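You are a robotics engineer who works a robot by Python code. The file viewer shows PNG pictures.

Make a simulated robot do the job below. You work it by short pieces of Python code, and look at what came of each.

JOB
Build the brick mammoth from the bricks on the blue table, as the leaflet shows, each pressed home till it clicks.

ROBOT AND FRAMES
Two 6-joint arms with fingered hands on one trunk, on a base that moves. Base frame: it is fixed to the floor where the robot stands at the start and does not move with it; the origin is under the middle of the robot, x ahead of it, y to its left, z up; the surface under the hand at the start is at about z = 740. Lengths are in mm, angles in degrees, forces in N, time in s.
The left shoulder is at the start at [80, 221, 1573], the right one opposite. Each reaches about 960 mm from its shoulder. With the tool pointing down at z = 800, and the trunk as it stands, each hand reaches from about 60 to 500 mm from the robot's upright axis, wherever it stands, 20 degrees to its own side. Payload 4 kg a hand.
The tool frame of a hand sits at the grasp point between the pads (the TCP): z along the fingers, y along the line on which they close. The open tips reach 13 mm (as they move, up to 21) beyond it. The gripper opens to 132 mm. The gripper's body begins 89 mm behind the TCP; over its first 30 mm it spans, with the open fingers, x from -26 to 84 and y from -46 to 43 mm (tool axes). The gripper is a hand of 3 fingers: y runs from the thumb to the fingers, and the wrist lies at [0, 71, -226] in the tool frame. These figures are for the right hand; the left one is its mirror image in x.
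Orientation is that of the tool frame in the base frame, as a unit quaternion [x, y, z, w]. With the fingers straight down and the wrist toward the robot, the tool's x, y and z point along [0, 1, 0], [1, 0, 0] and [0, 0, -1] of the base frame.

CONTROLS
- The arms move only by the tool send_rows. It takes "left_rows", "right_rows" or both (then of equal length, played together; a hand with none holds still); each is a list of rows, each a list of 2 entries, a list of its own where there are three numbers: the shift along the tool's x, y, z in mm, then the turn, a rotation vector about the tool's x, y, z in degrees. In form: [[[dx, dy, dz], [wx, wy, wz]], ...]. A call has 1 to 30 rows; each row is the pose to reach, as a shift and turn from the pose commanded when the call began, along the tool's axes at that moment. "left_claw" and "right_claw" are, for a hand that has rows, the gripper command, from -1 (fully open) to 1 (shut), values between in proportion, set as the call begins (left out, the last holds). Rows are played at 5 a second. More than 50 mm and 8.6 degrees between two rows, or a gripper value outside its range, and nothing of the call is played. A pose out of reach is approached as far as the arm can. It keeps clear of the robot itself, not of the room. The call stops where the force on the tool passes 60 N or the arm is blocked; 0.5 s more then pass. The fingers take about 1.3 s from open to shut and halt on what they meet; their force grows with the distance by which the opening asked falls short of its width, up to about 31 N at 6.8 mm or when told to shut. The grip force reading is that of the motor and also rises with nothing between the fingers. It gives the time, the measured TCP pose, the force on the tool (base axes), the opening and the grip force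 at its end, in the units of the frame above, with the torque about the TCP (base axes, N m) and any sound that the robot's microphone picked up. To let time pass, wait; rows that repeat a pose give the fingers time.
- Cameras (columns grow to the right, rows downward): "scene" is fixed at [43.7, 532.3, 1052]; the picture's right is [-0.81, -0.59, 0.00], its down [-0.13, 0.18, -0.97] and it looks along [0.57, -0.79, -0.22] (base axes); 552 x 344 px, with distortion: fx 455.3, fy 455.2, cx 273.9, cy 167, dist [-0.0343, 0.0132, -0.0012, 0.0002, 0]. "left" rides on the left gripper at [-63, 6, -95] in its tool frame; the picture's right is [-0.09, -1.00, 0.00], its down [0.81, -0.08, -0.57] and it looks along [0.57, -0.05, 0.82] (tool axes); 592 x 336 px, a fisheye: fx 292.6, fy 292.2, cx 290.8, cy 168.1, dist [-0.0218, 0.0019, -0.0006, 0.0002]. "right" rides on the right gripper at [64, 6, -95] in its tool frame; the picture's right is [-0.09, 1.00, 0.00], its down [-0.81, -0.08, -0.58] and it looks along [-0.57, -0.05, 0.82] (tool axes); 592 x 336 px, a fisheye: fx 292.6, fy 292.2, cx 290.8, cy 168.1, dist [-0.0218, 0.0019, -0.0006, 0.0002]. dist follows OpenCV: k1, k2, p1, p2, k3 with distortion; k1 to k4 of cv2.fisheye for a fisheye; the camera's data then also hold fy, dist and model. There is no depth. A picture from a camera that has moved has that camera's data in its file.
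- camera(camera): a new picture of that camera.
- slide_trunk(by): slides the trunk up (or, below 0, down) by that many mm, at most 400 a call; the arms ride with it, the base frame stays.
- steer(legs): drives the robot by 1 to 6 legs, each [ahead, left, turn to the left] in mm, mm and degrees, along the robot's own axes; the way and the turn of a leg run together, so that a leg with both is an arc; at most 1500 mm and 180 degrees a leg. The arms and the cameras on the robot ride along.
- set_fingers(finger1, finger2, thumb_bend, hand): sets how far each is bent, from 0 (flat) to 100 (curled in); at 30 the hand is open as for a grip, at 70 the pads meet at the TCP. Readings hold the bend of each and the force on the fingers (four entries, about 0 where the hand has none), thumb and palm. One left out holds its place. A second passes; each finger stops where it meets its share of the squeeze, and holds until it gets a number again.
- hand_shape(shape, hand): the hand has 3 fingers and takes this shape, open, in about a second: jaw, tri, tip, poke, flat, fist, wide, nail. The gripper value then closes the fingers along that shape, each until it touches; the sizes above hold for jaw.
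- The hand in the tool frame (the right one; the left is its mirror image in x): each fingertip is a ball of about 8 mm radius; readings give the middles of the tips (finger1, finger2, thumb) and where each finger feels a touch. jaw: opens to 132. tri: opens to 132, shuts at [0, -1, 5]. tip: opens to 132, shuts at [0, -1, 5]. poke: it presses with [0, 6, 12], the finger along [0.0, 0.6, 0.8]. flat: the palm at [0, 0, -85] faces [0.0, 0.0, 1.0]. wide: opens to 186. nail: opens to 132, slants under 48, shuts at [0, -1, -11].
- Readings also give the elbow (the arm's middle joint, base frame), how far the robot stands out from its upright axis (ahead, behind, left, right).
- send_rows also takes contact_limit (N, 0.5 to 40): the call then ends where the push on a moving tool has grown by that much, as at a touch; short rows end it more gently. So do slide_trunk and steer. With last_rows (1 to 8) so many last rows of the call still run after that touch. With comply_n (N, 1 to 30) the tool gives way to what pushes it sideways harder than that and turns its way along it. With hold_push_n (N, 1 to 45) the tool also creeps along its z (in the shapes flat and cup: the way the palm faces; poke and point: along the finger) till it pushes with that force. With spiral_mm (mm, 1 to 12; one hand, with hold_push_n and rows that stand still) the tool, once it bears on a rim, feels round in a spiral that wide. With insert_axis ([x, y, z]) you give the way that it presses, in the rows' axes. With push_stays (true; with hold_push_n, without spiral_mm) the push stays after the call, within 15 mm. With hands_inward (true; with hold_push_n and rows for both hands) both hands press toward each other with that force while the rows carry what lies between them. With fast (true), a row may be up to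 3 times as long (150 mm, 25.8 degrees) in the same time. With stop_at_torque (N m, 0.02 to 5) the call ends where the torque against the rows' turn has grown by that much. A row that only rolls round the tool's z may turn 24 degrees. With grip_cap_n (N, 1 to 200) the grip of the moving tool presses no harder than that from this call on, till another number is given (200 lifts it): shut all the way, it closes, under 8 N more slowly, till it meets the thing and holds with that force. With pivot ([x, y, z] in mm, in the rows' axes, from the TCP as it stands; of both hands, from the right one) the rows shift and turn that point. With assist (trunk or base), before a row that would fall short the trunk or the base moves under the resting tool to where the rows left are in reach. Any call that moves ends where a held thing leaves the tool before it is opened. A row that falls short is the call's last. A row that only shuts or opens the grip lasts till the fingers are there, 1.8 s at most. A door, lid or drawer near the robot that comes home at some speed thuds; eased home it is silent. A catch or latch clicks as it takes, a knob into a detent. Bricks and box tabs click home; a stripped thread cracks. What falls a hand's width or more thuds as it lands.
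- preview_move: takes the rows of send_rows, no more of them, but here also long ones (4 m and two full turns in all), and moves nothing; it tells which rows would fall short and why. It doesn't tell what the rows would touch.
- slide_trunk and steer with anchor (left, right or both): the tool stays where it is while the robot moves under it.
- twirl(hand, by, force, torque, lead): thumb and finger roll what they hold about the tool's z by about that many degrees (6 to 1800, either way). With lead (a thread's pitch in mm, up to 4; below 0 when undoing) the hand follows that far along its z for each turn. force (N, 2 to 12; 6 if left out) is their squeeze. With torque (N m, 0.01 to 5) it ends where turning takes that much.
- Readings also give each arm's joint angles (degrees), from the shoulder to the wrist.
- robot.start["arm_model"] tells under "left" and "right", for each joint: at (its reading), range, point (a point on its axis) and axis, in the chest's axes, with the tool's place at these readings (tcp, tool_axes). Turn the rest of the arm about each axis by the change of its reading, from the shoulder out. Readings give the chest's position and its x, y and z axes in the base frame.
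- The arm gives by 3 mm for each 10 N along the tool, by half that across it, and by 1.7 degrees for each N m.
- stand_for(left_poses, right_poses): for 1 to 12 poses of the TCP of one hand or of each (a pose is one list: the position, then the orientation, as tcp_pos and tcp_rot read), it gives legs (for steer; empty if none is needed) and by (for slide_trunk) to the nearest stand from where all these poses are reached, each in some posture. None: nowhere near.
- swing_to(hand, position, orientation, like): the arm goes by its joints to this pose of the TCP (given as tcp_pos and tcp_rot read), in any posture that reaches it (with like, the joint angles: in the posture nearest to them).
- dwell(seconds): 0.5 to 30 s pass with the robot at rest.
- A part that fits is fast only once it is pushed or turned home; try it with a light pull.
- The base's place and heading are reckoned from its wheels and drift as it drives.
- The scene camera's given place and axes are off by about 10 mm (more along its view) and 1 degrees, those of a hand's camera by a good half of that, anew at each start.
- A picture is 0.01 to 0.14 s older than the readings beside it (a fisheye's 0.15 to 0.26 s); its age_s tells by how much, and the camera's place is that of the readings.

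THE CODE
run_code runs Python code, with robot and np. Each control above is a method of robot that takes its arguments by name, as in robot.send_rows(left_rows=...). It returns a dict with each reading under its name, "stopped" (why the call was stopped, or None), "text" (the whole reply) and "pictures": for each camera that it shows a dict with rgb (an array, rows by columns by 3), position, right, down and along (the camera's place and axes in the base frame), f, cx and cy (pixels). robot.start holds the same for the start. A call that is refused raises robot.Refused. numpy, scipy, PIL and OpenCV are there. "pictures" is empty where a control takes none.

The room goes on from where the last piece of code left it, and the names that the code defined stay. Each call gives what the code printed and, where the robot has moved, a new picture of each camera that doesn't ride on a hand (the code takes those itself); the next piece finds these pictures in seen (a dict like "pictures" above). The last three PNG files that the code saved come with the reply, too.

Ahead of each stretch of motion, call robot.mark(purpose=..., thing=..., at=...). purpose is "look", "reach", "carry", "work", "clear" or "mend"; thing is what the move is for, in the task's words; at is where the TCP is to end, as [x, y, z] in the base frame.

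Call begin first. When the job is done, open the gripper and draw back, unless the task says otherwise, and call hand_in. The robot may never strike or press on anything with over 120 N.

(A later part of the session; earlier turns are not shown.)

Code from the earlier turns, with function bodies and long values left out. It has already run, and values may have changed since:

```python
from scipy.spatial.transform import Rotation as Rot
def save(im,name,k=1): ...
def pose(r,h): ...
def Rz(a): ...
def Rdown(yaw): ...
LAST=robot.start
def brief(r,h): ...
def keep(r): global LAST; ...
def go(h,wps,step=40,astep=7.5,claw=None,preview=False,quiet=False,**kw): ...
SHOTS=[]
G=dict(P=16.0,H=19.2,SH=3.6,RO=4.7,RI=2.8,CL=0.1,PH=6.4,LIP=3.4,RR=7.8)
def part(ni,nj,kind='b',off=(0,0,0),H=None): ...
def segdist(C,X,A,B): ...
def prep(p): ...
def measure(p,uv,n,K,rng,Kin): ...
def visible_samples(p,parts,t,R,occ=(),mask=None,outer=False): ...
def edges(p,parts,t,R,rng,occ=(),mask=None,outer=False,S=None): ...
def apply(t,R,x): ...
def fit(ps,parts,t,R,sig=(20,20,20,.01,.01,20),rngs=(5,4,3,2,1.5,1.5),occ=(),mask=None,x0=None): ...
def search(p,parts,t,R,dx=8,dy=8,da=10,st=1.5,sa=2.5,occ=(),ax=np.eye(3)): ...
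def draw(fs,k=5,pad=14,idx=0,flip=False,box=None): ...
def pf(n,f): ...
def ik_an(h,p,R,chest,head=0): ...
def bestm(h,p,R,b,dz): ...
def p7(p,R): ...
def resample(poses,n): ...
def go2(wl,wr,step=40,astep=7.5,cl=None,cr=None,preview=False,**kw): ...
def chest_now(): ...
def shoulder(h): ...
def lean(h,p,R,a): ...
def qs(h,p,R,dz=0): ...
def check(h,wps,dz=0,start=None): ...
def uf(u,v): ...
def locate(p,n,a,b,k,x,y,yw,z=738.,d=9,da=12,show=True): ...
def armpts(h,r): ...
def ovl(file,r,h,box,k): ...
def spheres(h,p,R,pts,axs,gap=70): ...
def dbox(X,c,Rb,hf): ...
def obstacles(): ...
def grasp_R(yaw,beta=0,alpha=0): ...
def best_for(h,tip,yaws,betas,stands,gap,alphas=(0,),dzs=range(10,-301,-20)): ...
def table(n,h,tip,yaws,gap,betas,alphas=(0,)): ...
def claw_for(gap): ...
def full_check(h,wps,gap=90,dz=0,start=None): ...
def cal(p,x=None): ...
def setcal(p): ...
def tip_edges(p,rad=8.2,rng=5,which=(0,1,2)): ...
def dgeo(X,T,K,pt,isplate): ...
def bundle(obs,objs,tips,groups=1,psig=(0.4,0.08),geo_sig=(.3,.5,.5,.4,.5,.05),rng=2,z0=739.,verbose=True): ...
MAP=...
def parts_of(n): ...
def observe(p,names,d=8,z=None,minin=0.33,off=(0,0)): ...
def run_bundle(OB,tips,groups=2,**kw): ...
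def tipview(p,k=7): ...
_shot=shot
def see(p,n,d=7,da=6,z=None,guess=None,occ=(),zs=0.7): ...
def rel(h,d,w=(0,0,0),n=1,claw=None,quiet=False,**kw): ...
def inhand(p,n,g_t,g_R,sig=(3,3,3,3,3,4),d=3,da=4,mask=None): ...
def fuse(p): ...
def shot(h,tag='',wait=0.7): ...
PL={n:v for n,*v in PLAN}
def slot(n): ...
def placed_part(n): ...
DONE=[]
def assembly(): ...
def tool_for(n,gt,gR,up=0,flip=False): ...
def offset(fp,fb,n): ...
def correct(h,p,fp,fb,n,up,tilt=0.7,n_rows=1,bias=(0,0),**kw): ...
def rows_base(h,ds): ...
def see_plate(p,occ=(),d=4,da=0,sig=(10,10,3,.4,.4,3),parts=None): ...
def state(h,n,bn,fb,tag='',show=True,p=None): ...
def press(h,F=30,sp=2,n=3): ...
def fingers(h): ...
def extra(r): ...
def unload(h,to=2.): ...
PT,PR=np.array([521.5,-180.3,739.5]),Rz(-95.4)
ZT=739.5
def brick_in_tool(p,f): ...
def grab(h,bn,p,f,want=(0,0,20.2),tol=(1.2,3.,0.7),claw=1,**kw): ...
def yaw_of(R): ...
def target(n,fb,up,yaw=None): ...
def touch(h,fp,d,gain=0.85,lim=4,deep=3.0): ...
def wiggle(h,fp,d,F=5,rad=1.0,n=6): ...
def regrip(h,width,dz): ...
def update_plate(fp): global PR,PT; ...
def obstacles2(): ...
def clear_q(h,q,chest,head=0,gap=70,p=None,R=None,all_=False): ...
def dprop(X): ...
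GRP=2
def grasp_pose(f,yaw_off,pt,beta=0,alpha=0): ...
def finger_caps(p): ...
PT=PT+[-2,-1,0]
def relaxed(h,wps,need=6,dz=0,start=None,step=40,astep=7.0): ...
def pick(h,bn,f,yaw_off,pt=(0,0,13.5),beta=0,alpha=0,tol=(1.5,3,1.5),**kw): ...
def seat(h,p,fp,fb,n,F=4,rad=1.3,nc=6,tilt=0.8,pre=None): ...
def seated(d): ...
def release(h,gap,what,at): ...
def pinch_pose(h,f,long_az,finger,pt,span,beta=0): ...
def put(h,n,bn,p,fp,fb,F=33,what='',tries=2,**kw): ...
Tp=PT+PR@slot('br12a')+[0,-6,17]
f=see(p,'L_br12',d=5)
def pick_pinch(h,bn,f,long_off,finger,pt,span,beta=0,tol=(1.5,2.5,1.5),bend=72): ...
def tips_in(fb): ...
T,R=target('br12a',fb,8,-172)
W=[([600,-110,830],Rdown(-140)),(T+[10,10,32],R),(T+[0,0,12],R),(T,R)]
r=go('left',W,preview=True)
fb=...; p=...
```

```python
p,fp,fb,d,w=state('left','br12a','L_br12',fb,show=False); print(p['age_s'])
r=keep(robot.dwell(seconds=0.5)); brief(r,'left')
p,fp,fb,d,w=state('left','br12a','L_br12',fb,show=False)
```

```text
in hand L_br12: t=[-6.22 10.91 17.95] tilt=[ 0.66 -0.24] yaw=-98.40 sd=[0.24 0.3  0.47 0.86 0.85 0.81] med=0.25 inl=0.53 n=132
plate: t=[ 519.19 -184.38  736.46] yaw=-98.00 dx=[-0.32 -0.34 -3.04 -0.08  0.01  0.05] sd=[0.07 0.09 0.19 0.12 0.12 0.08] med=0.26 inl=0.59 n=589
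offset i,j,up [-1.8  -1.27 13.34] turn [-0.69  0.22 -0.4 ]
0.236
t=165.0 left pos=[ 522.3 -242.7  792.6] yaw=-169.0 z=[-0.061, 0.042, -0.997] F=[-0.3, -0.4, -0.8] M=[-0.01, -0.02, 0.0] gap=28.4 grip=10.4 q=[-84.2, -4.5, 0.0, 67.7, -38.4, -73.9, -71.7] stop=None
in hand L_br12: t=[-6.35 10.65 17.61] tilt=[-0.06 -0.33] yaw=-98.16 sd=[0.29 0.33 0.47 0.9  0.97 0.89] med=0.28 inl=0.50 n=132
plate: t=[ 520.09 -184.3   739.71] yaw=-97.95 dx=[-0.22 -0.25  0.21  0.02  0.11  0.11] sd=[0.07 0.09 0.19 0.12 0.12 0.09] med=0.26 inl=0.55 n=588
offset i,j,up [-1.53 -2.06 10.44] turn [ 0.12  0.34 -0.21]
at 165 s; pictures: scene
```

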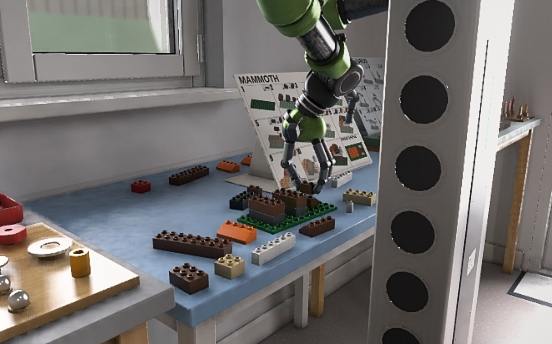

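```python
SETTLED=[None]
def shot(h,tag='',wait=True):
    if wait and h!='scene' and SETTLED[0] is not LAST:
        keep(robot.dwell(seconds=0.5)); SETTLED[0]=LAST
    p=_shot(h,tag)
    if h!='scene': p['grp']=GRP; fuse(p)
    return p
SETTLED[0]=LAST
def lower(h,p,fp,fb,n,F=4,tilt=0.85,bias=(0,0),up=5.6):
    """line up in the air, then sink onto the studs"""
    d,w=offset(fp,fb,n); wv=-fp['R']@(w*[tilt,tilt,1]); tp,R=p['tcp']; r_=fb['t']-tp; piv=-(Rot.from_rotvec(np.radians(wv)).apply(r_)-r_)
    L=fp['R']@[bias[0]-d[0],bias[1]-d[1],0]+piv; R=pose(LAST,h)[1]; z1=max(d[2]-up,0); z2=max(d[2]-3.0,0.5)
    zs=[0.3*z1,0.7*z1,z1,z1+0.5*(z2-z1),z2]
    r=keep(robot.send_rows(**{h+'_rows':[[(R.T@(L+[0,0,-z])).tolist(),(R.T@wv).tolist()] for z in zs]})); brief(r,h); extra(r); return r
def put(h,n,bn,p,fp,fb,F=33,what='',tries=2,**kw):
    update_plate(fp); d,w=offset(fp,fb,n)
    robot.mark(purpose='work',thing=what,at=(pose(LAST,h)[0]-fp['R']@d).tolist())
    if d[2]>5.2:
        lower(h,p,fp,fb,n); p,fp,fb,d,w=state(h,n,bn,fb,show=False)
    for k in range(tries):
        if seated(d): break
        seat(h,p,fp,fb,n,**kw); SETTLED[0]=LAST; p,fp,fb,d,w=state(h,n,bn,fb,show=False)
    ok=False
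    if seated(d):
        r=press(h,F,0,n=6); ok='click' in r['text']; SETTLED[0]=LAST
    p,fp,fb,d,w=state(h,n,bn,fb); update_plate(fp)
    if ok: DONE.append(n)
    print('CLICKED' if ok else 'NOT HOME'); return p,fp,fb,d,w
p,fp,fb,d,w=put('left','br12a','L_br12',p,fp,fb,F=13,what='brown 1x2 brick')
tips_in(fb)
```

```text
offset i,j,up [-1.53 -2.06 10.44] turn [ 0.12  0.34 -0.21]
offset i,j,up [-1.53 -2.06 10.44] turn [ 0.12  0.34 -0.21]
t=166.4 left pos=[ 525.7 -247.5  786.5] yaw=-169.0 z=[-0.062, 0.044, -0.997] F=[0.7, 0.3, 3.2] M=[0.04, 0.06, -0.01] gap=28.4 grip=10.3 q=[-83.7, -3.1, 0.0, 65.1, -38.7, -72.6, -71.3] stop=None
in hand L_br12: t=[-6.79 10.92 17.28] tilt=[ 0.83 -3.16] yaw=-98.15 sd=[0.27 0.38 0.49 0.96 0.94 0.97] med=0.24 inl=0.45 n=132
plate: t=[ 519.38 -184.58  739.61] yaw=-97.89 dx=[ 0.09 -0.28  0.11  0.09 -0.01  0.06] sd=[0.07 0.1  0.19 0.12 0.12 0.09] med=0.26 inl=0.55 n=552
offset i,j,up [1.71 0.88 4.72] turn [-1.26  2.92 -0.23]
offset i,j,up [1.71 0.88 4.72] turn [-1.26  2.92 -0.23]
t=169.1 left pos=[ 523.4 -246.2  785.8] yaw=-168.7 z=[-0.054, -0.002, -0.999] F=[0.0, 0.1, 3.2] M=[0.03, 0.06, 0.01] gap=28.4 grip=10.4 q=[-83.9, -5.1, 0.0, 67.1, -39.2, -71.0, -69.0] stop=None
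in hand L_br12: t=[-7.01 11.49 17.18] tilt=[-0.25 -2.69] yaw=-97.34 sd=[0.28 0.34 0.45 0.85 0.96 0.97] med=0.23 inl=0.50 n=129
plate: t=[ 518.8  -184.73  739.55] yaw=-97.96 dx=[-0.49  0.37  0.05  0.02  0.02 -0.01] sd=[0.07 0.1  0.17 0.11 0.11 0.08] med=0.23 inl=0.58 n=547
offset i,j,up [ 0.55 -0.38  4.31] turn [-0.08  2.68  0.62]
offset i,j,up [ 0.55 -0.38  4.31] turn [-0.08  2.68  0.62]
t=171.3 left pos=[ 524.8 -243.8  785.4] yaw=-169.5 z=[-0.056, -0.039, -0.998] F=[1.0, -0.6, 3.9] M=[0.02, 0.05, 0.01] gap=28.4 grip=10.3 q=[-83.5, -6.6, 0.0, 68.5, -39.6, -68.6, -68.4] stop=None
in hand L_br12: t=[-6.76 11.77 17.19] tilt=[-0.66  1.06] yaw=-98.29 sd=[0.25 0.34 0.45 0.84 0.86 0.88] med=0.23 inl=0.52 n=131
plate: t=[ 519.41 -185.19  740.19] yaw=-98.01 dx=[ 0.12 -0.09  0.69 -0.01 -0.02 -0.07] sd=[0.07 0.1  0.16 0.11 0.11 0.09] med=0.27 inl=0.59 n=509
offset i,j,up [-0.32 -0.06  3.  ] turn [ 0.78 -0.95 -0.27]
t=172.7 left pos=[ 524.5 -243.6  781.3] yaw=-169.4 z=[-0.059, -0.042, -0.997] F=[1.3, 1.0, 12.1] M=[0.06, 0.17, -0.02] gap=27.9 grip=11.9 q=[-83.4, -6.1, 0.0, 67.3, -39.7, -67.9, -68.0] stop=None
   > heard: click
   tips [[-12.4, 33.0, 7.8], [11.9, 28.9, 5.3], [0.8, -9.1, 6.2]] bend [54.0, 57.0, 70.0] ff [11.2, 0.0, 0.0, 0.0, 12.7, 0.0] touch [[-10.1, 28.1, 7.7], None, [-2.2, -2.5, 6.6]]
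in hand L_br12: t=[-6.65 11.62 16.4 ] tilt=[-0.23  1.14] yaw=-98.32 sd=[0.25 0.48 0.46 1.1  0.85 0.97] med=0.26 inl=0.46 n=130
plate: t=[ 519.1  -185.05  739.63] yaw=-97.94 dx=[-0.19  0.05  0.13 -0.06  0.08  0.  ] sd=[0.07 0.1  0.16 0.11 0.11 0.09] med=0.26 inl=0.55 n=484
offset i,j,up [-0.18  0.03  0.26] turn [ 0.46 -1.03 -0.38]
CLICKED
tips in brick [[1.2, -21.6, 9.9], [22.8, -9.7, 12.4], [0.0, 22.6, 8.9]]
at 173 s; pictures: scene, a.png
```

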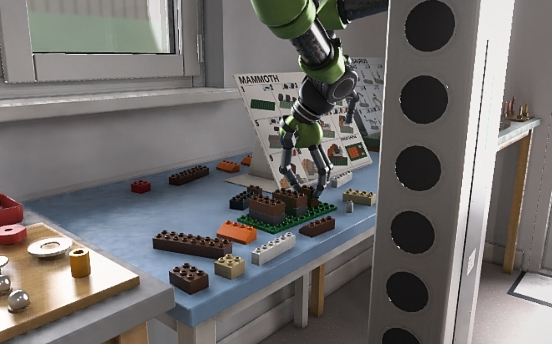

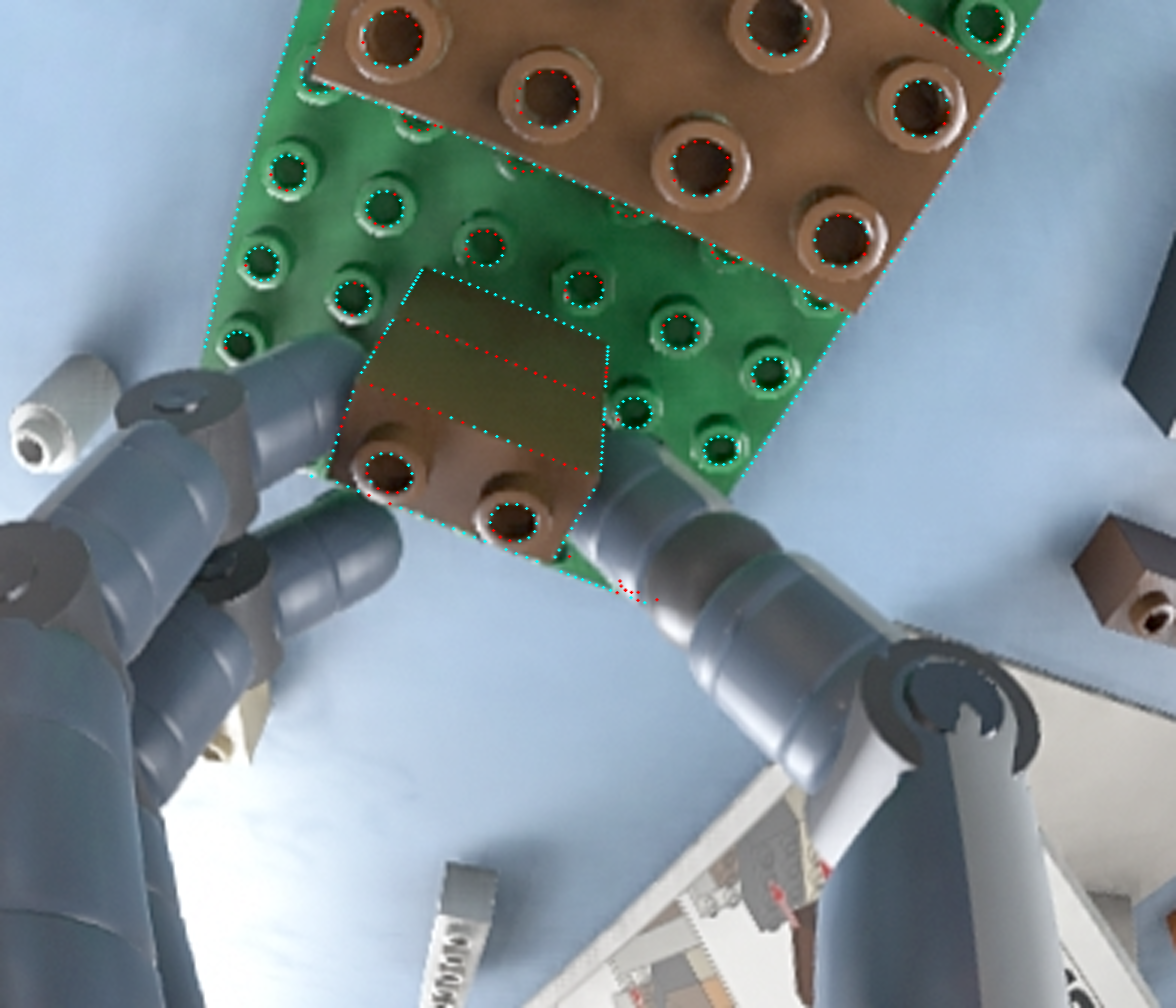

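```python
release('left',64,'brown 1x2 brick',[540,-150,840])
x,y,yw=MAP['E_br28']; MAP['E_br28']=(x,y-3,yw)
f=dict(t=np.array([x,y-3,ZT]),yaw=yw); T,Rg,want=grasp_pose(f,-90,(-16,0,13.5))
# tool x at yaw 172 points to the head; the grip is 16 mm to the tail side
print(T,want)
p0,R0_=pose(LAST,'left')
rel('left',[0,0,30],n=2,quiet=True)
W=[([545,-130,840],Rdown(-135)),(T+[5,-30,65],Rdown(-85)),(T+[0,0,42],Rg)]; full_check('left',W,gap=50); r=go('left',W,preview=True)
if 'every row' in r['text']:
    robot.mark(purpose='reach',thing='brown 2x8 brick',at=T.tolist())
    go('left',W,claw=claw_for(48))
    p=shot('left','hov_E'); f=see(p,'E_br28',d=5); save(draw(f,3,box=(0,0,592,336)),'a.png')
```

```text
t=173.4 left pos=[ 524.3 -241.9  781.7] yaw=-169.3 z=[-0.058, -0.042, -0.997] F=[1.3, -1.2, 1.9] M=[0.01, 0.02, -0.01] gap=28.3 grip=10.9 q=[-83.5, -6.4, 0.0, 67.8, -39.7, -68.2, -68.0] stop=None
[533.74  46.25 758.  ] [16.  -0.  18.5]
left 24/75le 25/94le 27/117le 29/129le 25/140le 23/152le 22/165le 21/179le 20/194le 20/193gr 21/173gr 22/153gr 23/133gr 26/114gr 27/104gr | last q [-23. -28.   0.  86. -30. -87. -41.]
15 every row is in reach
left fingertips at the last pose, as now bent (base frame): [[534.0, 4.0, 796.0], [557.0, 11.0, 796.0], [522.0, 85.0, 797.0]]
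t=179.8 left pos=[534.6  48.  800.1] yaw=-73.4 z=[0.002, 0.0, -1.0] F=[-0.1, 0.3, 0.4] M=[-0.01, -0.02, 0.0] gap=47.7 grip=0.1 q=[-23.4, -28.1, 0.0, 86.7, -29.8, -87.2, -41.1] stop=None
E_br28: t=[551.56  51.33 739.43] yaw=16.22 dx=[ 0.47  0.58 -0.07  0.06 -0.04 -0.13] sd=[0.13 0.1  0.23 0.19 0.16 0.09] med=0.26 inl=0.58 n=467
at 180 s; pictures: scene, a.png
```

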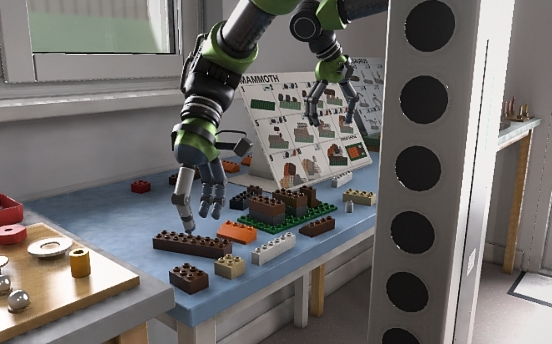

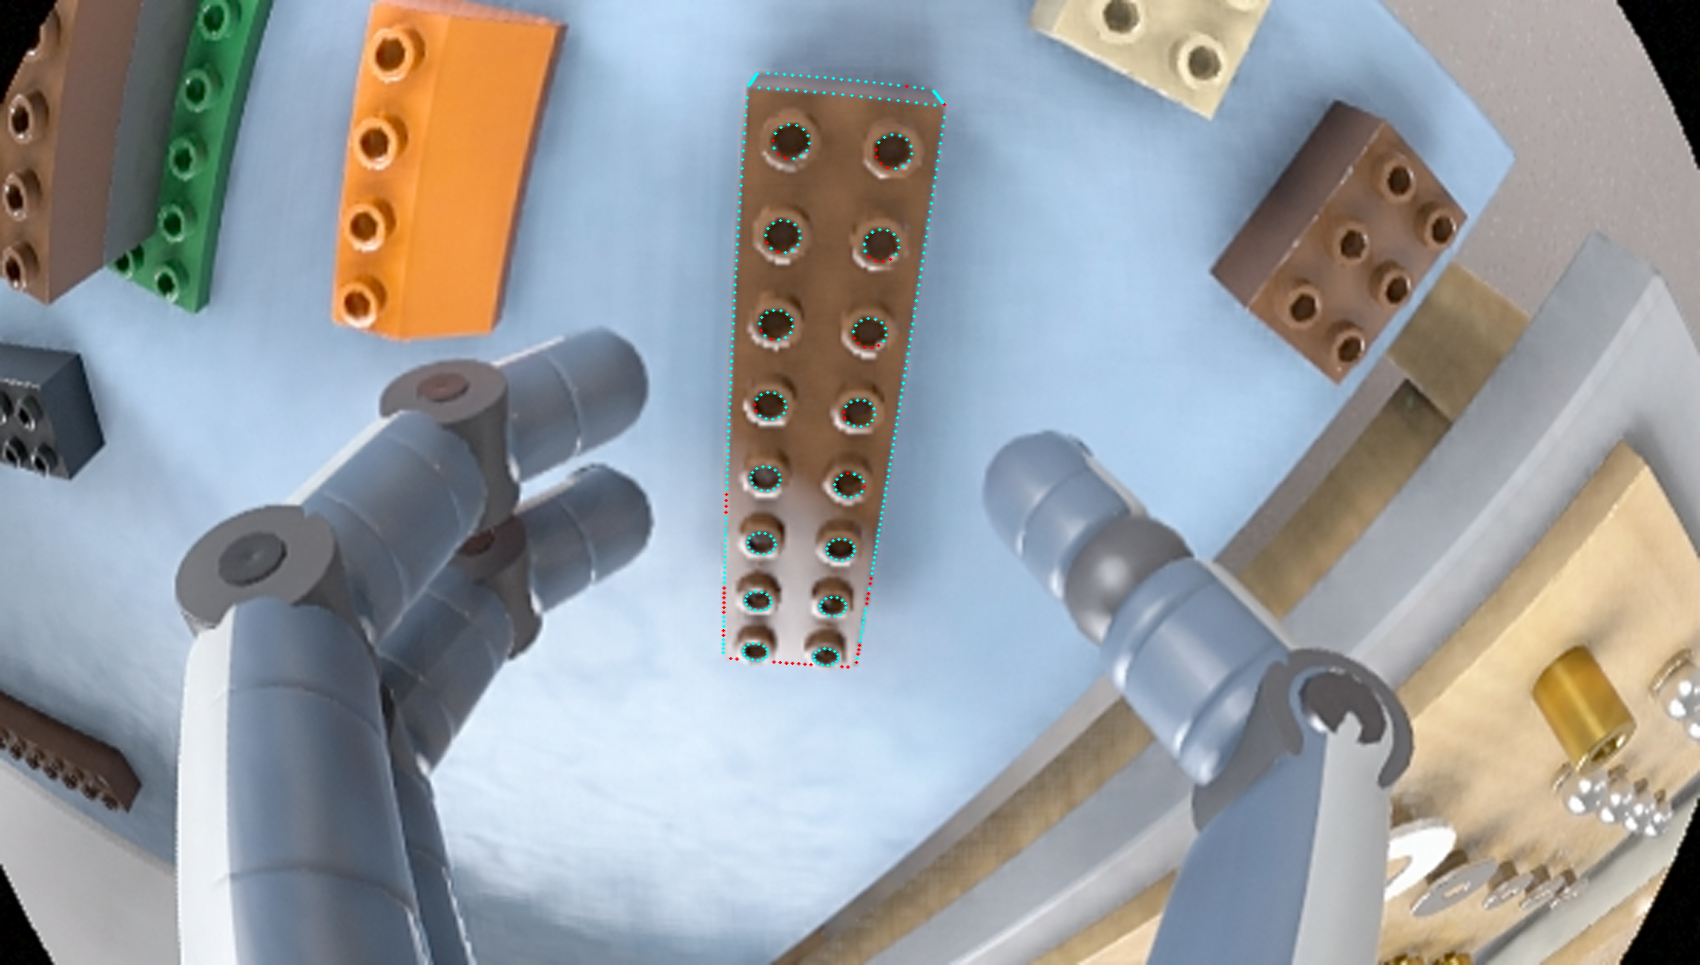

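```python
fb=pick('left','E_br28',f,-90,pt=(-16,0,14.5),tol=(3,3,1.5))
T,R=target('br28a',fb,8.5,172); p0,R0_=pose(LAST,'left')
W=[(p0+[0,0,45],None),(p0+[0,-45,72],Rdown(-105)),(T+[5,25,20],Rdown(-178)),(T+[0,0,11],R),(T,R)]
full_check('left',W,gap=32); r=go('left',W,preview=True)
if 'every row' in r['text']:
    robot.mark(purpose='carry',thing='brown 2x8 brick',at=(T-[0,0,8]).tolist())
    go('left',W)
    p,fp,fb,d,w=state('left','br28a','E_br28',fb)
```

```text
t=181.4 left pos=[534.5  45.9 757.9] yaw=-74.0 z=[0.002, 0.0, -1.0] F=[0.3, -0.1, -0.7] M=[-0.01, -0.03, 0.0] gap=47.7 grip=0.1 q=[-23.7, -23.4, 0.0, 75.0, -30.3, -80.9, -37.7] stop=None
E_br28: t=[551.01  50.71 739.23] yaw=16.18 dx=[ 0.45  0.39 -0.27  0.04  0.01 -0.04] sd=[0.1  0.08 0.13 0.18 0.13 0.07] med=0.25 inl=0.58 n=463
want [16.   0.  19.5]
brick in tool [16.61 -0.18 18.93]
t=183.4 left pos=[534.2  46.  757.7] yaw=-74.0 z=[0.002, 0.0, -1.0] F=[-0.8, 0.0, 0.2] M=[0.01, 0.01, -0.01] gap=28.9 grip=30.5 q=[-23.7, -23.5, 0.0, 75.0, -30.3, -80.9, -37.7] stop=None
   tips [[-11.3, 22.6, 5.3], [12.2, 23.1, 5.0], [-0.2, -19.8, 3.0]] bend [61.0, 61.0, 62.0] ff [15.2, 15.2, 0.1, 0.0, 30.5, 0.0] touch [[-12.6, 18.1, 4.9], [10.8, 17.9, 3.7], [-0.1, -13.7, 2.8]]
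in hand E_br28: t=[16.85  2.07 17.66] tilt=[ 0.96 -3.07] yaw=16.26 sd=[0.12 0.16 0.14 0.45 0.21 0.07] med=0.25 inl=0.55 n=444
target [ 510.88 -150.68  810.26] 171.8
left 31/105gr 27/116gr 27/126gr 26/138gr 26/149gr 26/160gr 27/172gr 27/185gr 28/198gr 29/211gr 31/216le 31/209le 28/203le 26/197le 24/191le 23/178le 22/164le 24/147le 24/141le | last q [-82. -24.   0.  87. -42. -59. -85.]
19 every row is in reach
left fingertips at the last pose, as now bent (base frame): [[491.0, -136.0, 808.0], [487.0, -160.0, 808.0], [531.0, -154.0, 808.0]]
t=188.2 left pos=[ 510.1 -151.4  812.5] yaw=172.0 z=[-0.058, 0.003, -0.998] F=[0.4, 0.1, -0.5] M=[-0.03, -0.03, -0.02] gap=29.0 grip=31.3 q=[-84.1, -24.0, 0.0, 87.5, -41.8, -60.4, -83.7] stop=None
in hand E_br28: t=[15.6   1.88 20.68] tilt=[ 0.45 -4.56] yaw=-97.87 sd=[0.14 0.12 0.14 0.15 0.42 0.06] med=0.23 inl=0.67 n=438
plate: t=[ 517.94 -184.82  740.1 ] yaw=-98.00 dx=[-0.36  0.23  0.6   0.03 -0.04 -0.06] sd=[0.07 0.07 0.14 0.08 0.13 0.05] med=0.22 inl=0.59 n=838
offset i,j,up [-0.27  1.69  7.04] turn [-1.11  4.42  0.17]
at 189 s; pictures: scene, b.png, a.png
```

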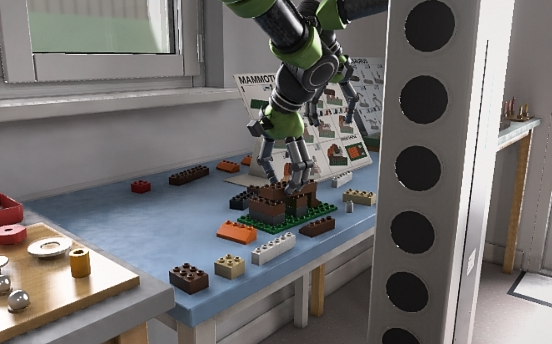

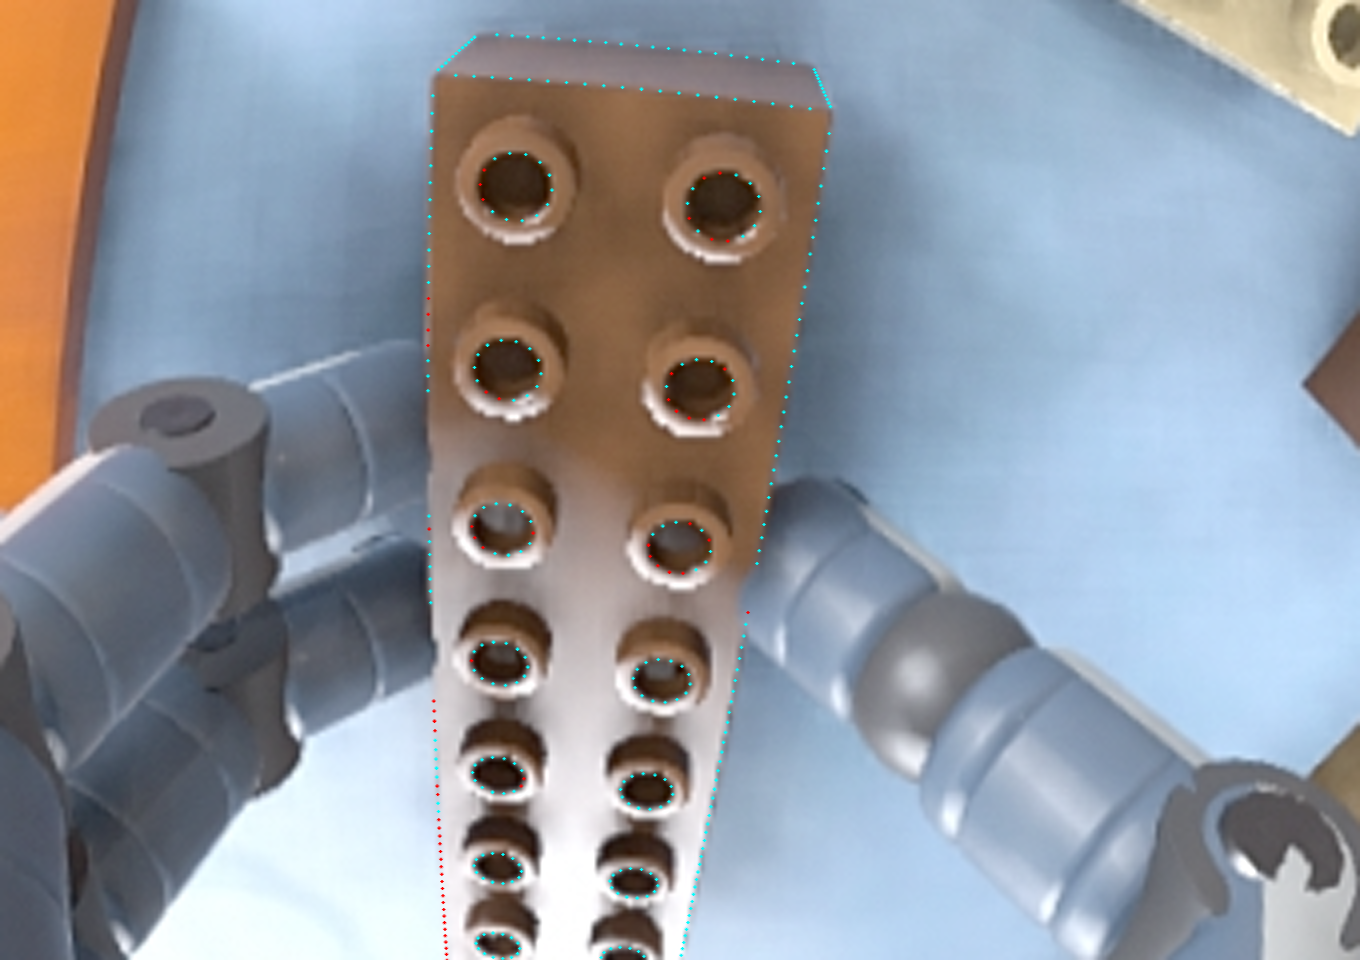

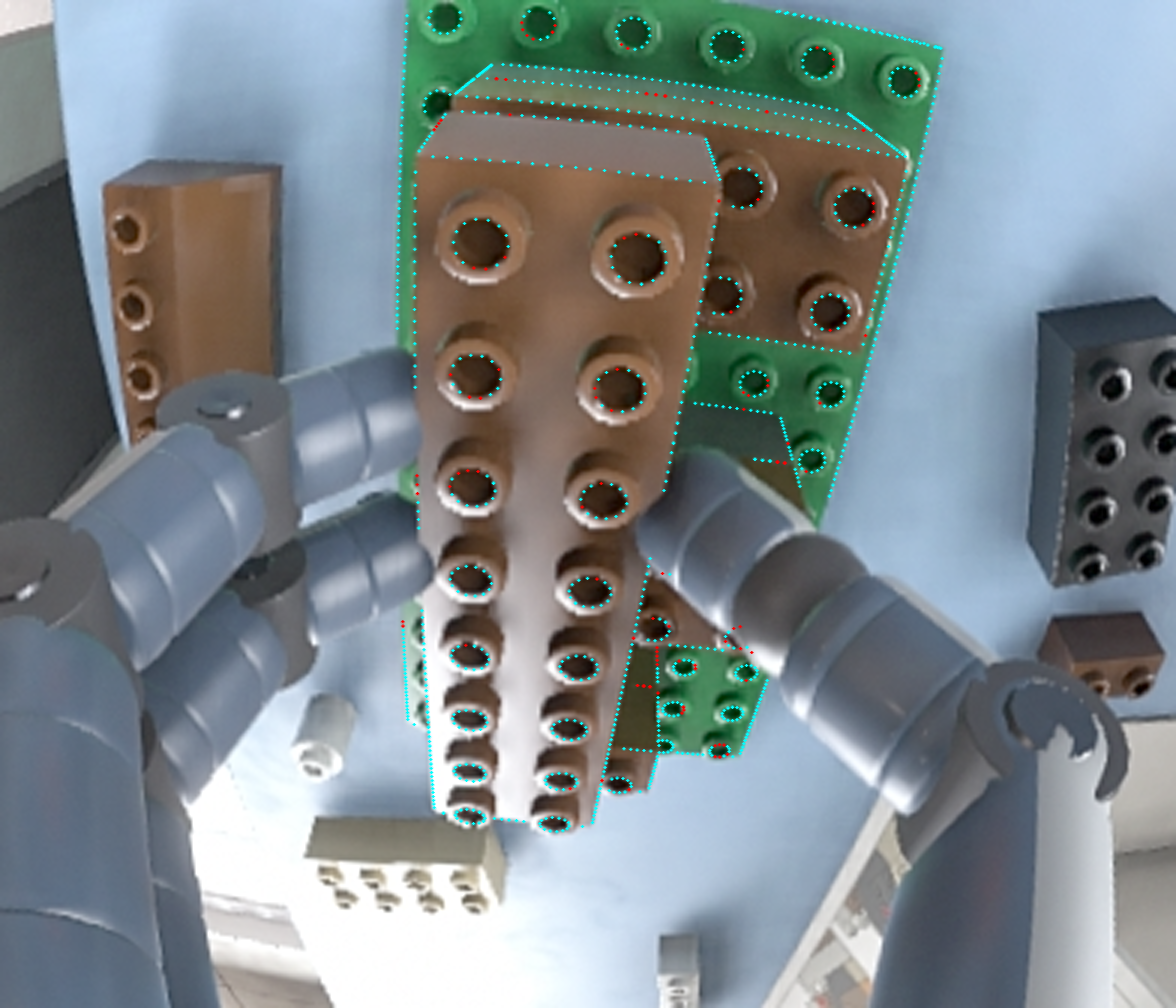

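```python
update_plate(fp)
correct('left',p,fp,fb,'br28a',6.5,tilt=1.0,n_rows=2)
p,fp,fb,d,w=state('left','br28a','E_br28',fb,show=False)
if np.abs(w).max()<1.6:
    robot.mark(purpose='work',thing='brown 2x8 brick',at=(T-[0,0,8]).tolist())
    seat('left',p,fp,fb,'br28a'); SETTLED[0]=LAST
    p,fp,fb,d,w=state('left','br28a','E_br28',fb,show=False)
    if seated(d): p,fp,fb,d,w=put('left','br28a','E_br28',p,fp,fb,F=33,what='brown 2x8 brick')
```

```text
offset i,j,up [-0.27  1.69  7.04] turn [-1.11  4.42  0.17]
t=189.7 left pos=[ 508.8 -148.2  811.3] yaw=171.6 z=[-0.048, -0.076, -0.996] F=[0.0, -0.4, 0.5] M=[0.03, 0.0, 0.0] gap=29.0 grip=30.9 q=[-84.4, -26.4, 0.0, 88.3, -44.2, -56.1, -78.9] stop=None
in hand E_br28: t=[15.62  1.86 20.71] tilt=[ 0.03 -0.29] yaw=-98.23 sd=[0.14 0.13 0.14 0.16 0.42 0.06] med=0.24 inl=0.64 n=434
plate: t=[ 518.03 -183.55  739.64] yaw=-98.09 dx=[ 0.09 -0.33  0.14  0.07  0.11 -0.09] sd=[0.07 0.09 0.14 0.09 0.12 0.06] med=0.22 inl=0.55 n=801
offset i,j,up [-0.79  0.01  7.16] turn [ 0.05  0.23 -0.13]
offset i,j,up [-0.79  0.01  7.16] turn [ 0.05  0.23 -0.13]
t=192.3 left pos=[ 509.3 -149.2  807.2] yaw=171.4 z=[-0.048, -0.076, -0.996] F=[-0.8, 0.1, 3.6] M=[0.0, 0.03, 0.0] gap=28.7 grip=31.6 q=[-84.8, -26.0, 0.0, 87.3, -44.6, -55.8, -78.2] stop=None
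in hand E_br28: t=[15.74  1.28 20.49] tilt=[ 2.68 -0.4 ] yaw=-98.63 sd=[0.14 0.13 0.14 0.16 0.43 0.06] med=0.23 inl=0.65 n=440
plate: t=[ 517.99 -184.71  738.93] yaw=-98.55 dx=[ 0.05  0.11 -0.57  0.03 -0.05 -0.55] sd=[0.07 0.09 0.14 0.09 0.13 0.05] med=0.26 inl=0.53 n=784
offset i,j,up [-0.04  0.12  3.81] turn [-2.75 -0.04 -0.08]
offset i,j,up [-0.04  0.12  3.81] turn [-2.75 -0.04 -0.08]
t=194.0 left pos=[ 510.1 -149.2  800.4] yaw=171.2 z=[-0.051, -0.078, -0.996] F=[1.2, 5.4, 30.7] M=[0.03, 0.12, -0.03] gap=31.5 grip=30.6 q=[-84.0, -25.3, 0.0, 85.7, -45.1, -54.4, -77.9] stop=None
   > heard: click
   tips [[-11.8, 24.6, 3.5], [12.5, 24.3, 4.4], [-0.2, -17.8, 2.3]] bend [61.0, 61.0, 62.0] ff [18.5, 17.9, 0.0, 0.0, 37.2, 0.0] touch [[-11.7, 19.5, 4.3], [11.6, 18.9, 2.5], [0.5, -13.2, 1.7]]
in hand E_br28: t=[16.32  0.15 20.27] tilt=[-0.98  0.48] yaw=-98.46 sd=[0.36 0.4  0.38 0.4  1.11 0.15] med=0.62 inl=0.12 n=441
plate: t=[ 517.47 -184.15  739.4 ] yaw=-98.60 dx=[-0.52 -0.25 -0.1   0.    0.02 -0.04] sd=[0.07 0.08 0.13 0.08 0.12 0.05] med=0.22 inl=0.51 n=770
offset i,j,up [ 0.98  2.75 -2.02] turn [ 1.06 -0.33  0.14]
CLICKED
at 194 s; pictures: scene, a.png
```

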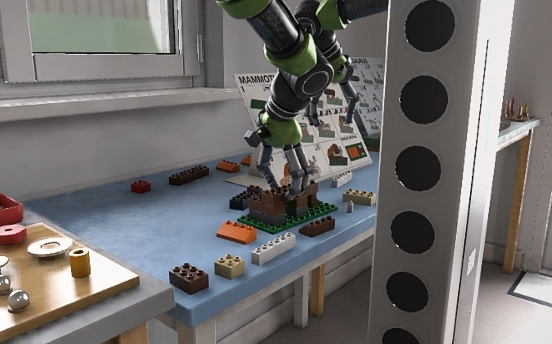

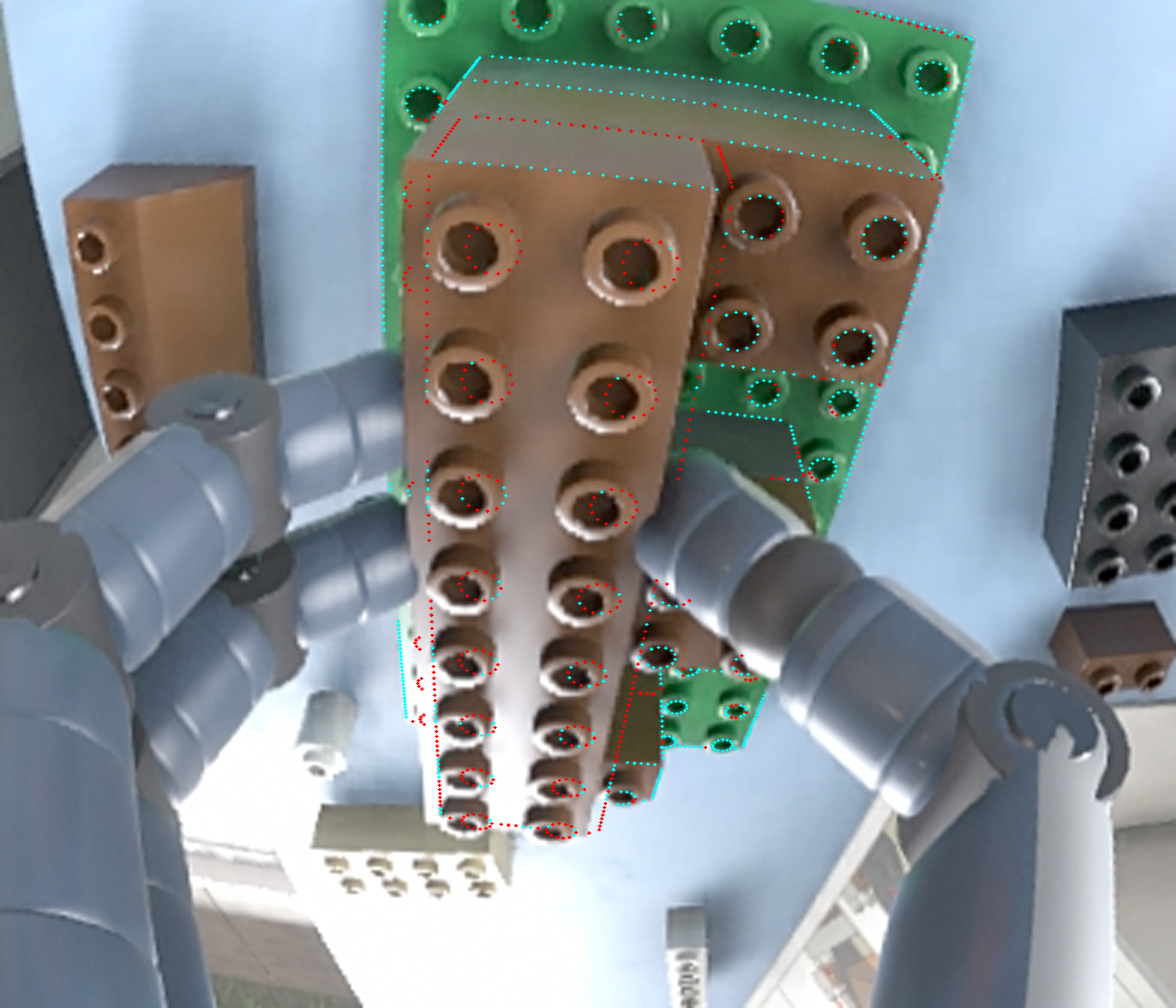

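```python
def verify(p,n,fp=None,show=True):
    others=[part(12,6,H=G['PH'])]+[placed_part(m) for m in DONE if m!=n]; c,i,j,a,b,l,k,s=PL[n]; pt=[part(a,b,k)]
    fp=see_plate(p,parts=others,occ=[(pt,PT+PR@slot(n),PR)])
    fb=fit(p,pt,fp['t']+fp['R']@slot(n),fp['R'],sig=(2,2,2,2,2,2),rngs=(4,3,2,1.5,1.5),occ=[(others,fp['t'],fp['R'])])
    print(n,'med',round(fb['med'],2),'inl',round(fb['inl'],2),'sd',fb['sd'],end=' '); offset(fp,fb,n)
    if show: save(draw([fp,fb],3,box=(100,0,492,336)),'a.png')
    return fp,fb
_state=state
def state(h,n,bn,fb,tag='',show=True,p=None):
    p=p or shot(h,tag); g=inhand(p,bn,fb['gt'],fb['gR'],d=0)
    if g['inl']<0.36:
        g2=inhand(p,bn,fb['gt']-[0,0,1],fb['gR'],d=3,da=3,sig=(4,4,4,4,4,4))
        if g2['inl']>g['inl']: g=g2
    fp=see_plate(p,occ=[(g['parts'],g['t'],g['R'])]); d,w=offset(fp,g,n)
    if show: save(draw([fp,g],3,box=(100,0,492,336)),'a.png')
    return p,fp,g,d,w
fp,fv=verify(p,'br28a')
```

```text
plate: t=[ 517.47 -184.16  739.39] yaw=-98.60 dx=[ 0.   -0.01 -0.11  0.    0.02 -0.  ] sd=[0.07 0.08 0.13 0.08 0.12 0.05] med=0.22 inl=0.53 n=764
br28a med 0.25 inl 0.62 sd [0.14 0.15 0.14 0.16 0.41 0.06] offset i,j,up [-0.08  0.01  0.13] turn [-0.1   0.1  -0.07]
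at 194 s; pictures: a.png
```

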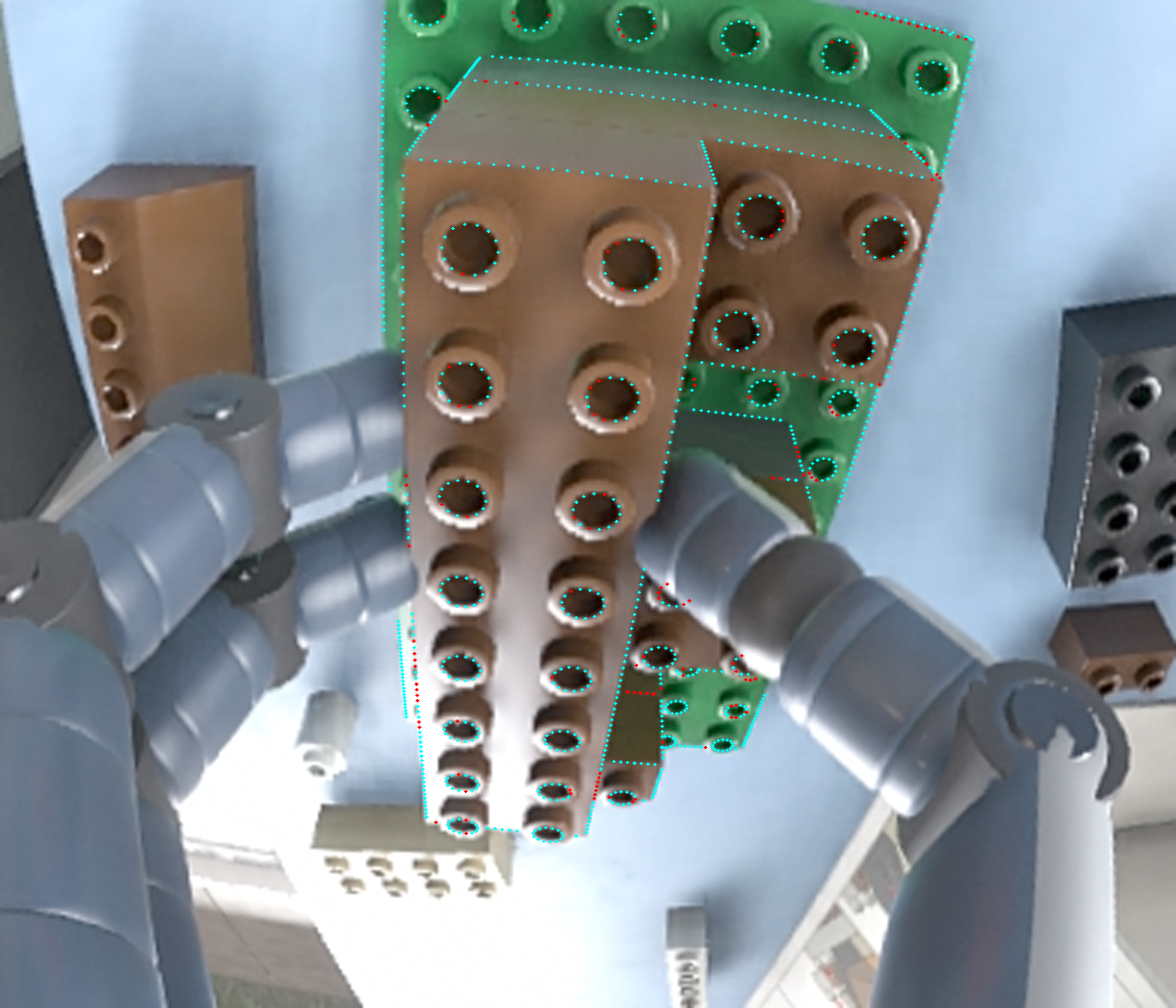

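```python
update_plate(fp)
release('left',46,'brown 2x8 brick',[560,40,900])
p0,R0_=pose(LAST,'left')
W=[(p0+[0,0,38],None),([560,40,900],Rdown(-130))]; full_check('left',W,gap=46); go('left',W)
MAP['K_br28']=(871,-258,-81.1)
f=dict(t=np.array([871,-258,ZT]),yaw=-81.1)
c,hd=chest_now()
for dz in (0,-30,-50,-70):
    T,Rg,want=grasp_pose(f,180,(0,0,14)); q=qs('right',T,Rg,dz)
    if q is not None: print(dz,q.round(),clear_q('right',q,c+[0,0,dz],hd,150,all_=True))
Tp=PT+PR@slot('br28b')+[0,0,19]
for dz in (0,-30,-50,-70): print(dz,qs('right',Tp,Rdown(81.4),dz).round(),qs('right',Tp+[0,0,30],Rdown(81.4),dz).round())
W=[([600,-300,900],Rdown(78)),([680,-190,880],Rdown(92)),([800,-210,850],Rdown(99)),(T+[0,0,55],Rg)]
full_check('right',W,gap=150,dz=-50,start=(pose(LAST,'right')[0]-[0,0,50],pose(LAST,'right')[1]))
```

```text
t=194.7 left pos=[ 509.7 -150.   802.8] yaw=171.4 z=[-0.052, -0.077, -0.996] F=[1.7, 0.6, 5.0] M=[0.02, 0.06, -0.02] gap=31.9 grip=30.9 q=[-83.9, -25.5, 0.0, 86.2, -44.7, -54.7, -78.3] stop=None
left 24/141le 25/158le 28/182le 31/206le 30/228le 28/224gr 27/203gr 26/182gr 25/166gr 25/158gr | last q [-29. -40.   0. 111. -43. -68. -86.]
t=199.1 left pos=[557.7  42.5 900.5] yaw=-129.9 z=[-0.0, -0.006, -1.0] F=[-0.7, 0.9, 0.9] M=[-0.05, 0.04, -0.02] gap=46.6 grip=0.1 q=[-28.1, -41.3, 0.0, 111.1, -42.9, -67.0, -85.5] stop=None
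-70 [-27.  31.   0.  22. -39. -73. -53.] {'leaflet': (42, 25), 'sill': (37, 12)}
0 [ -69.   -0.    0.   64.   -8. -103.  -11.] [ -69.   -3.    0.   73.   -8. -109.  -12.]
-30 [ -69.   -3.    0.   73.   -8. -109.  -12.] [ -69.   -5.    0.   80.   -8. -115.  -12.]
-50 [ -69.   -4.    0.   78.   -8. -113.  -12.] [ -69.   -6.    0.   85.   -8. -118.  -13.]
-70 [ -69.   -5.    0.   83.   -8. -117.  -13.] [ -69.   -7.    0.   89.   -9. -122.  -14.]
right 8/18le 3/24le 0/31le -4/49le -6/63le -5/40le -3/17le -1/-6le 1/1le 6/25le 11/43le 16/49le 22/42le 28/44si 31/30si | last q [-27.  23.   0.  44. -38. -84. -62.]
at 199 s; pictures: scene
```

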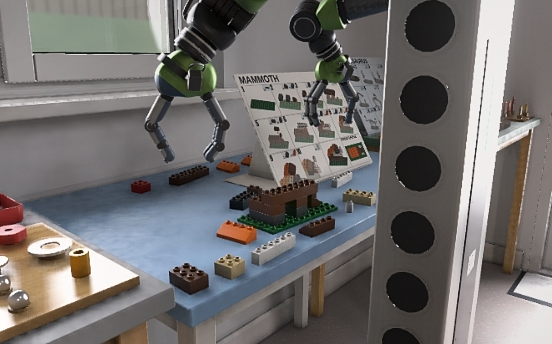

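```python
W=relaxed('right',[([575,-280,900],Rdown(80)),([640,-150,900],Rdown(97)),([750,-150,905],Rdown(99)),([845,-225,900],Rdown(99))]); full_check('right',W,gap=150)
full_check('right',[(T+[0,0,45],Rg)],gap=150,dz=-72,start=(np.array([845,-225,828.]),Rdown(99)))
r=go('right',W,preview=True)
```

```text
lean [0, 2, 6, 8, 8, 10, 8, 8, 4, 1, 0, 0, 0, 0, 0]
right 9/42le 7/50le 7/59le 7/80le 6/81le 7/63le 6/46le 7/37le 6/38le 7/37le 9/51le 12/62le 15/66le 19/50le 20/43le | last q [-32.  18.   0.  59. -36. -94. -64.]
right 22/51si 26/37si 28/30si | last q [-27.  21.   0.  49. -38. -86. -64.]
15 every row is in reach
right fingertips at the last pose, as now bent (base frame): [[827.0, -180.0, 895.0], [851.0, -177.0, 895.0], [854.0, -272.0, 896.0]]
at 199 s; pictures: scene
```

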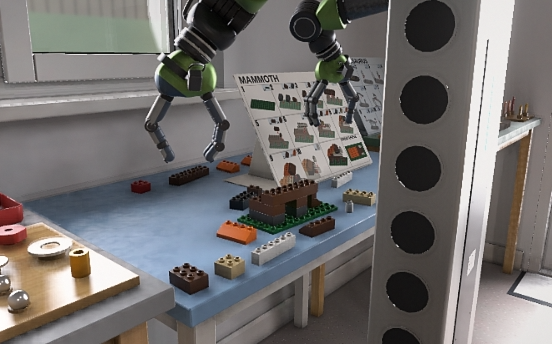

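```python
robot.mark(purpose='reach',thing='brown 2x8 brick',at=T.tolist())
r=keep(robot.hand_shape(shape='wide',hand='right')); fingers('right'); print(r['right_finger_gap'])
go('right',W,claw=1-146/93.); fingers('right')
r=keep(robot.slide_trunk(by=-76)); brief(r,'right')
go('right',[(T+[0,0,42],Rg)])
p=shot('right','hov_K'); f=see(p,'K_br28',d=5); save(draw(f,3,box=(0,0,592,336)),'a.png')
```

```text
tips [[11.7, 100.1, -10.9], [-12.2, 101.0, -12.4], [0.7, -98.4, -11.0]] bend [5.0, 4.0, 30.0] ff [0.0, 0.1, 0.0, 0.0, 0.0, 0.0] touch None
179.9
t=203.7 right pos=[ 844.7 -224.3  900.9] yaw=98.9 z=[-0.0, 0.002, -1.0] F=[0.7, 0.1, -0.4] M=[0.01, 0.02, -0.02] gap=146.4 grip=0.2 q=[-32.6, 16.9, 0.0, 60.8, -36.1, -95.2, -63.7] stop=None
   tips [[11.5, 80.9, 1.2], [-11.8, 81.4, 1.6], [0.5, -82.4, 0.0]] bend [24.0, 24.0, 31.0] ff [0.1, 0.0, 0.0, 0.0, 0.0, 0.0] touch None
t=205.2 right pos=[ 844.9 -225.1  826.3] yaw=98.9 z=[0.0, 0.0, -1.0] F=[1.0, 0.1, 0.0] M=[-0.03, 0.02, -0.02] gap=146.4 grip=0.0 q=[-32.6, 16.8, 0.0, 61.0, -36.1, -95.3, -63.8] stop=None
t=206.3 right pos=[ 870.8 -257.4  799.5] yaw=98.9 z=[-0.002, 0.002, -1.0] F=[-0.5, -0.1, 0.0] M=[0.01, 0.01, -0.01] gap=146.4 grip=0.0 q=[-27.5, 20.5, 0.0, 50.9, -37.5, -87.2, -63.9] stop=None
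K_br28: t=[ 872.16 -257.64  740.11] yaw=-81.05 dx=[ 0.16  0.36  0.61 -0.03 -0.02  0.05] sd=[0.11 0.07 0.19 0.16 0.18 0.11] med=0.20 inl=0.51 n=540
at 207 s; pictures: scene, a.png
```

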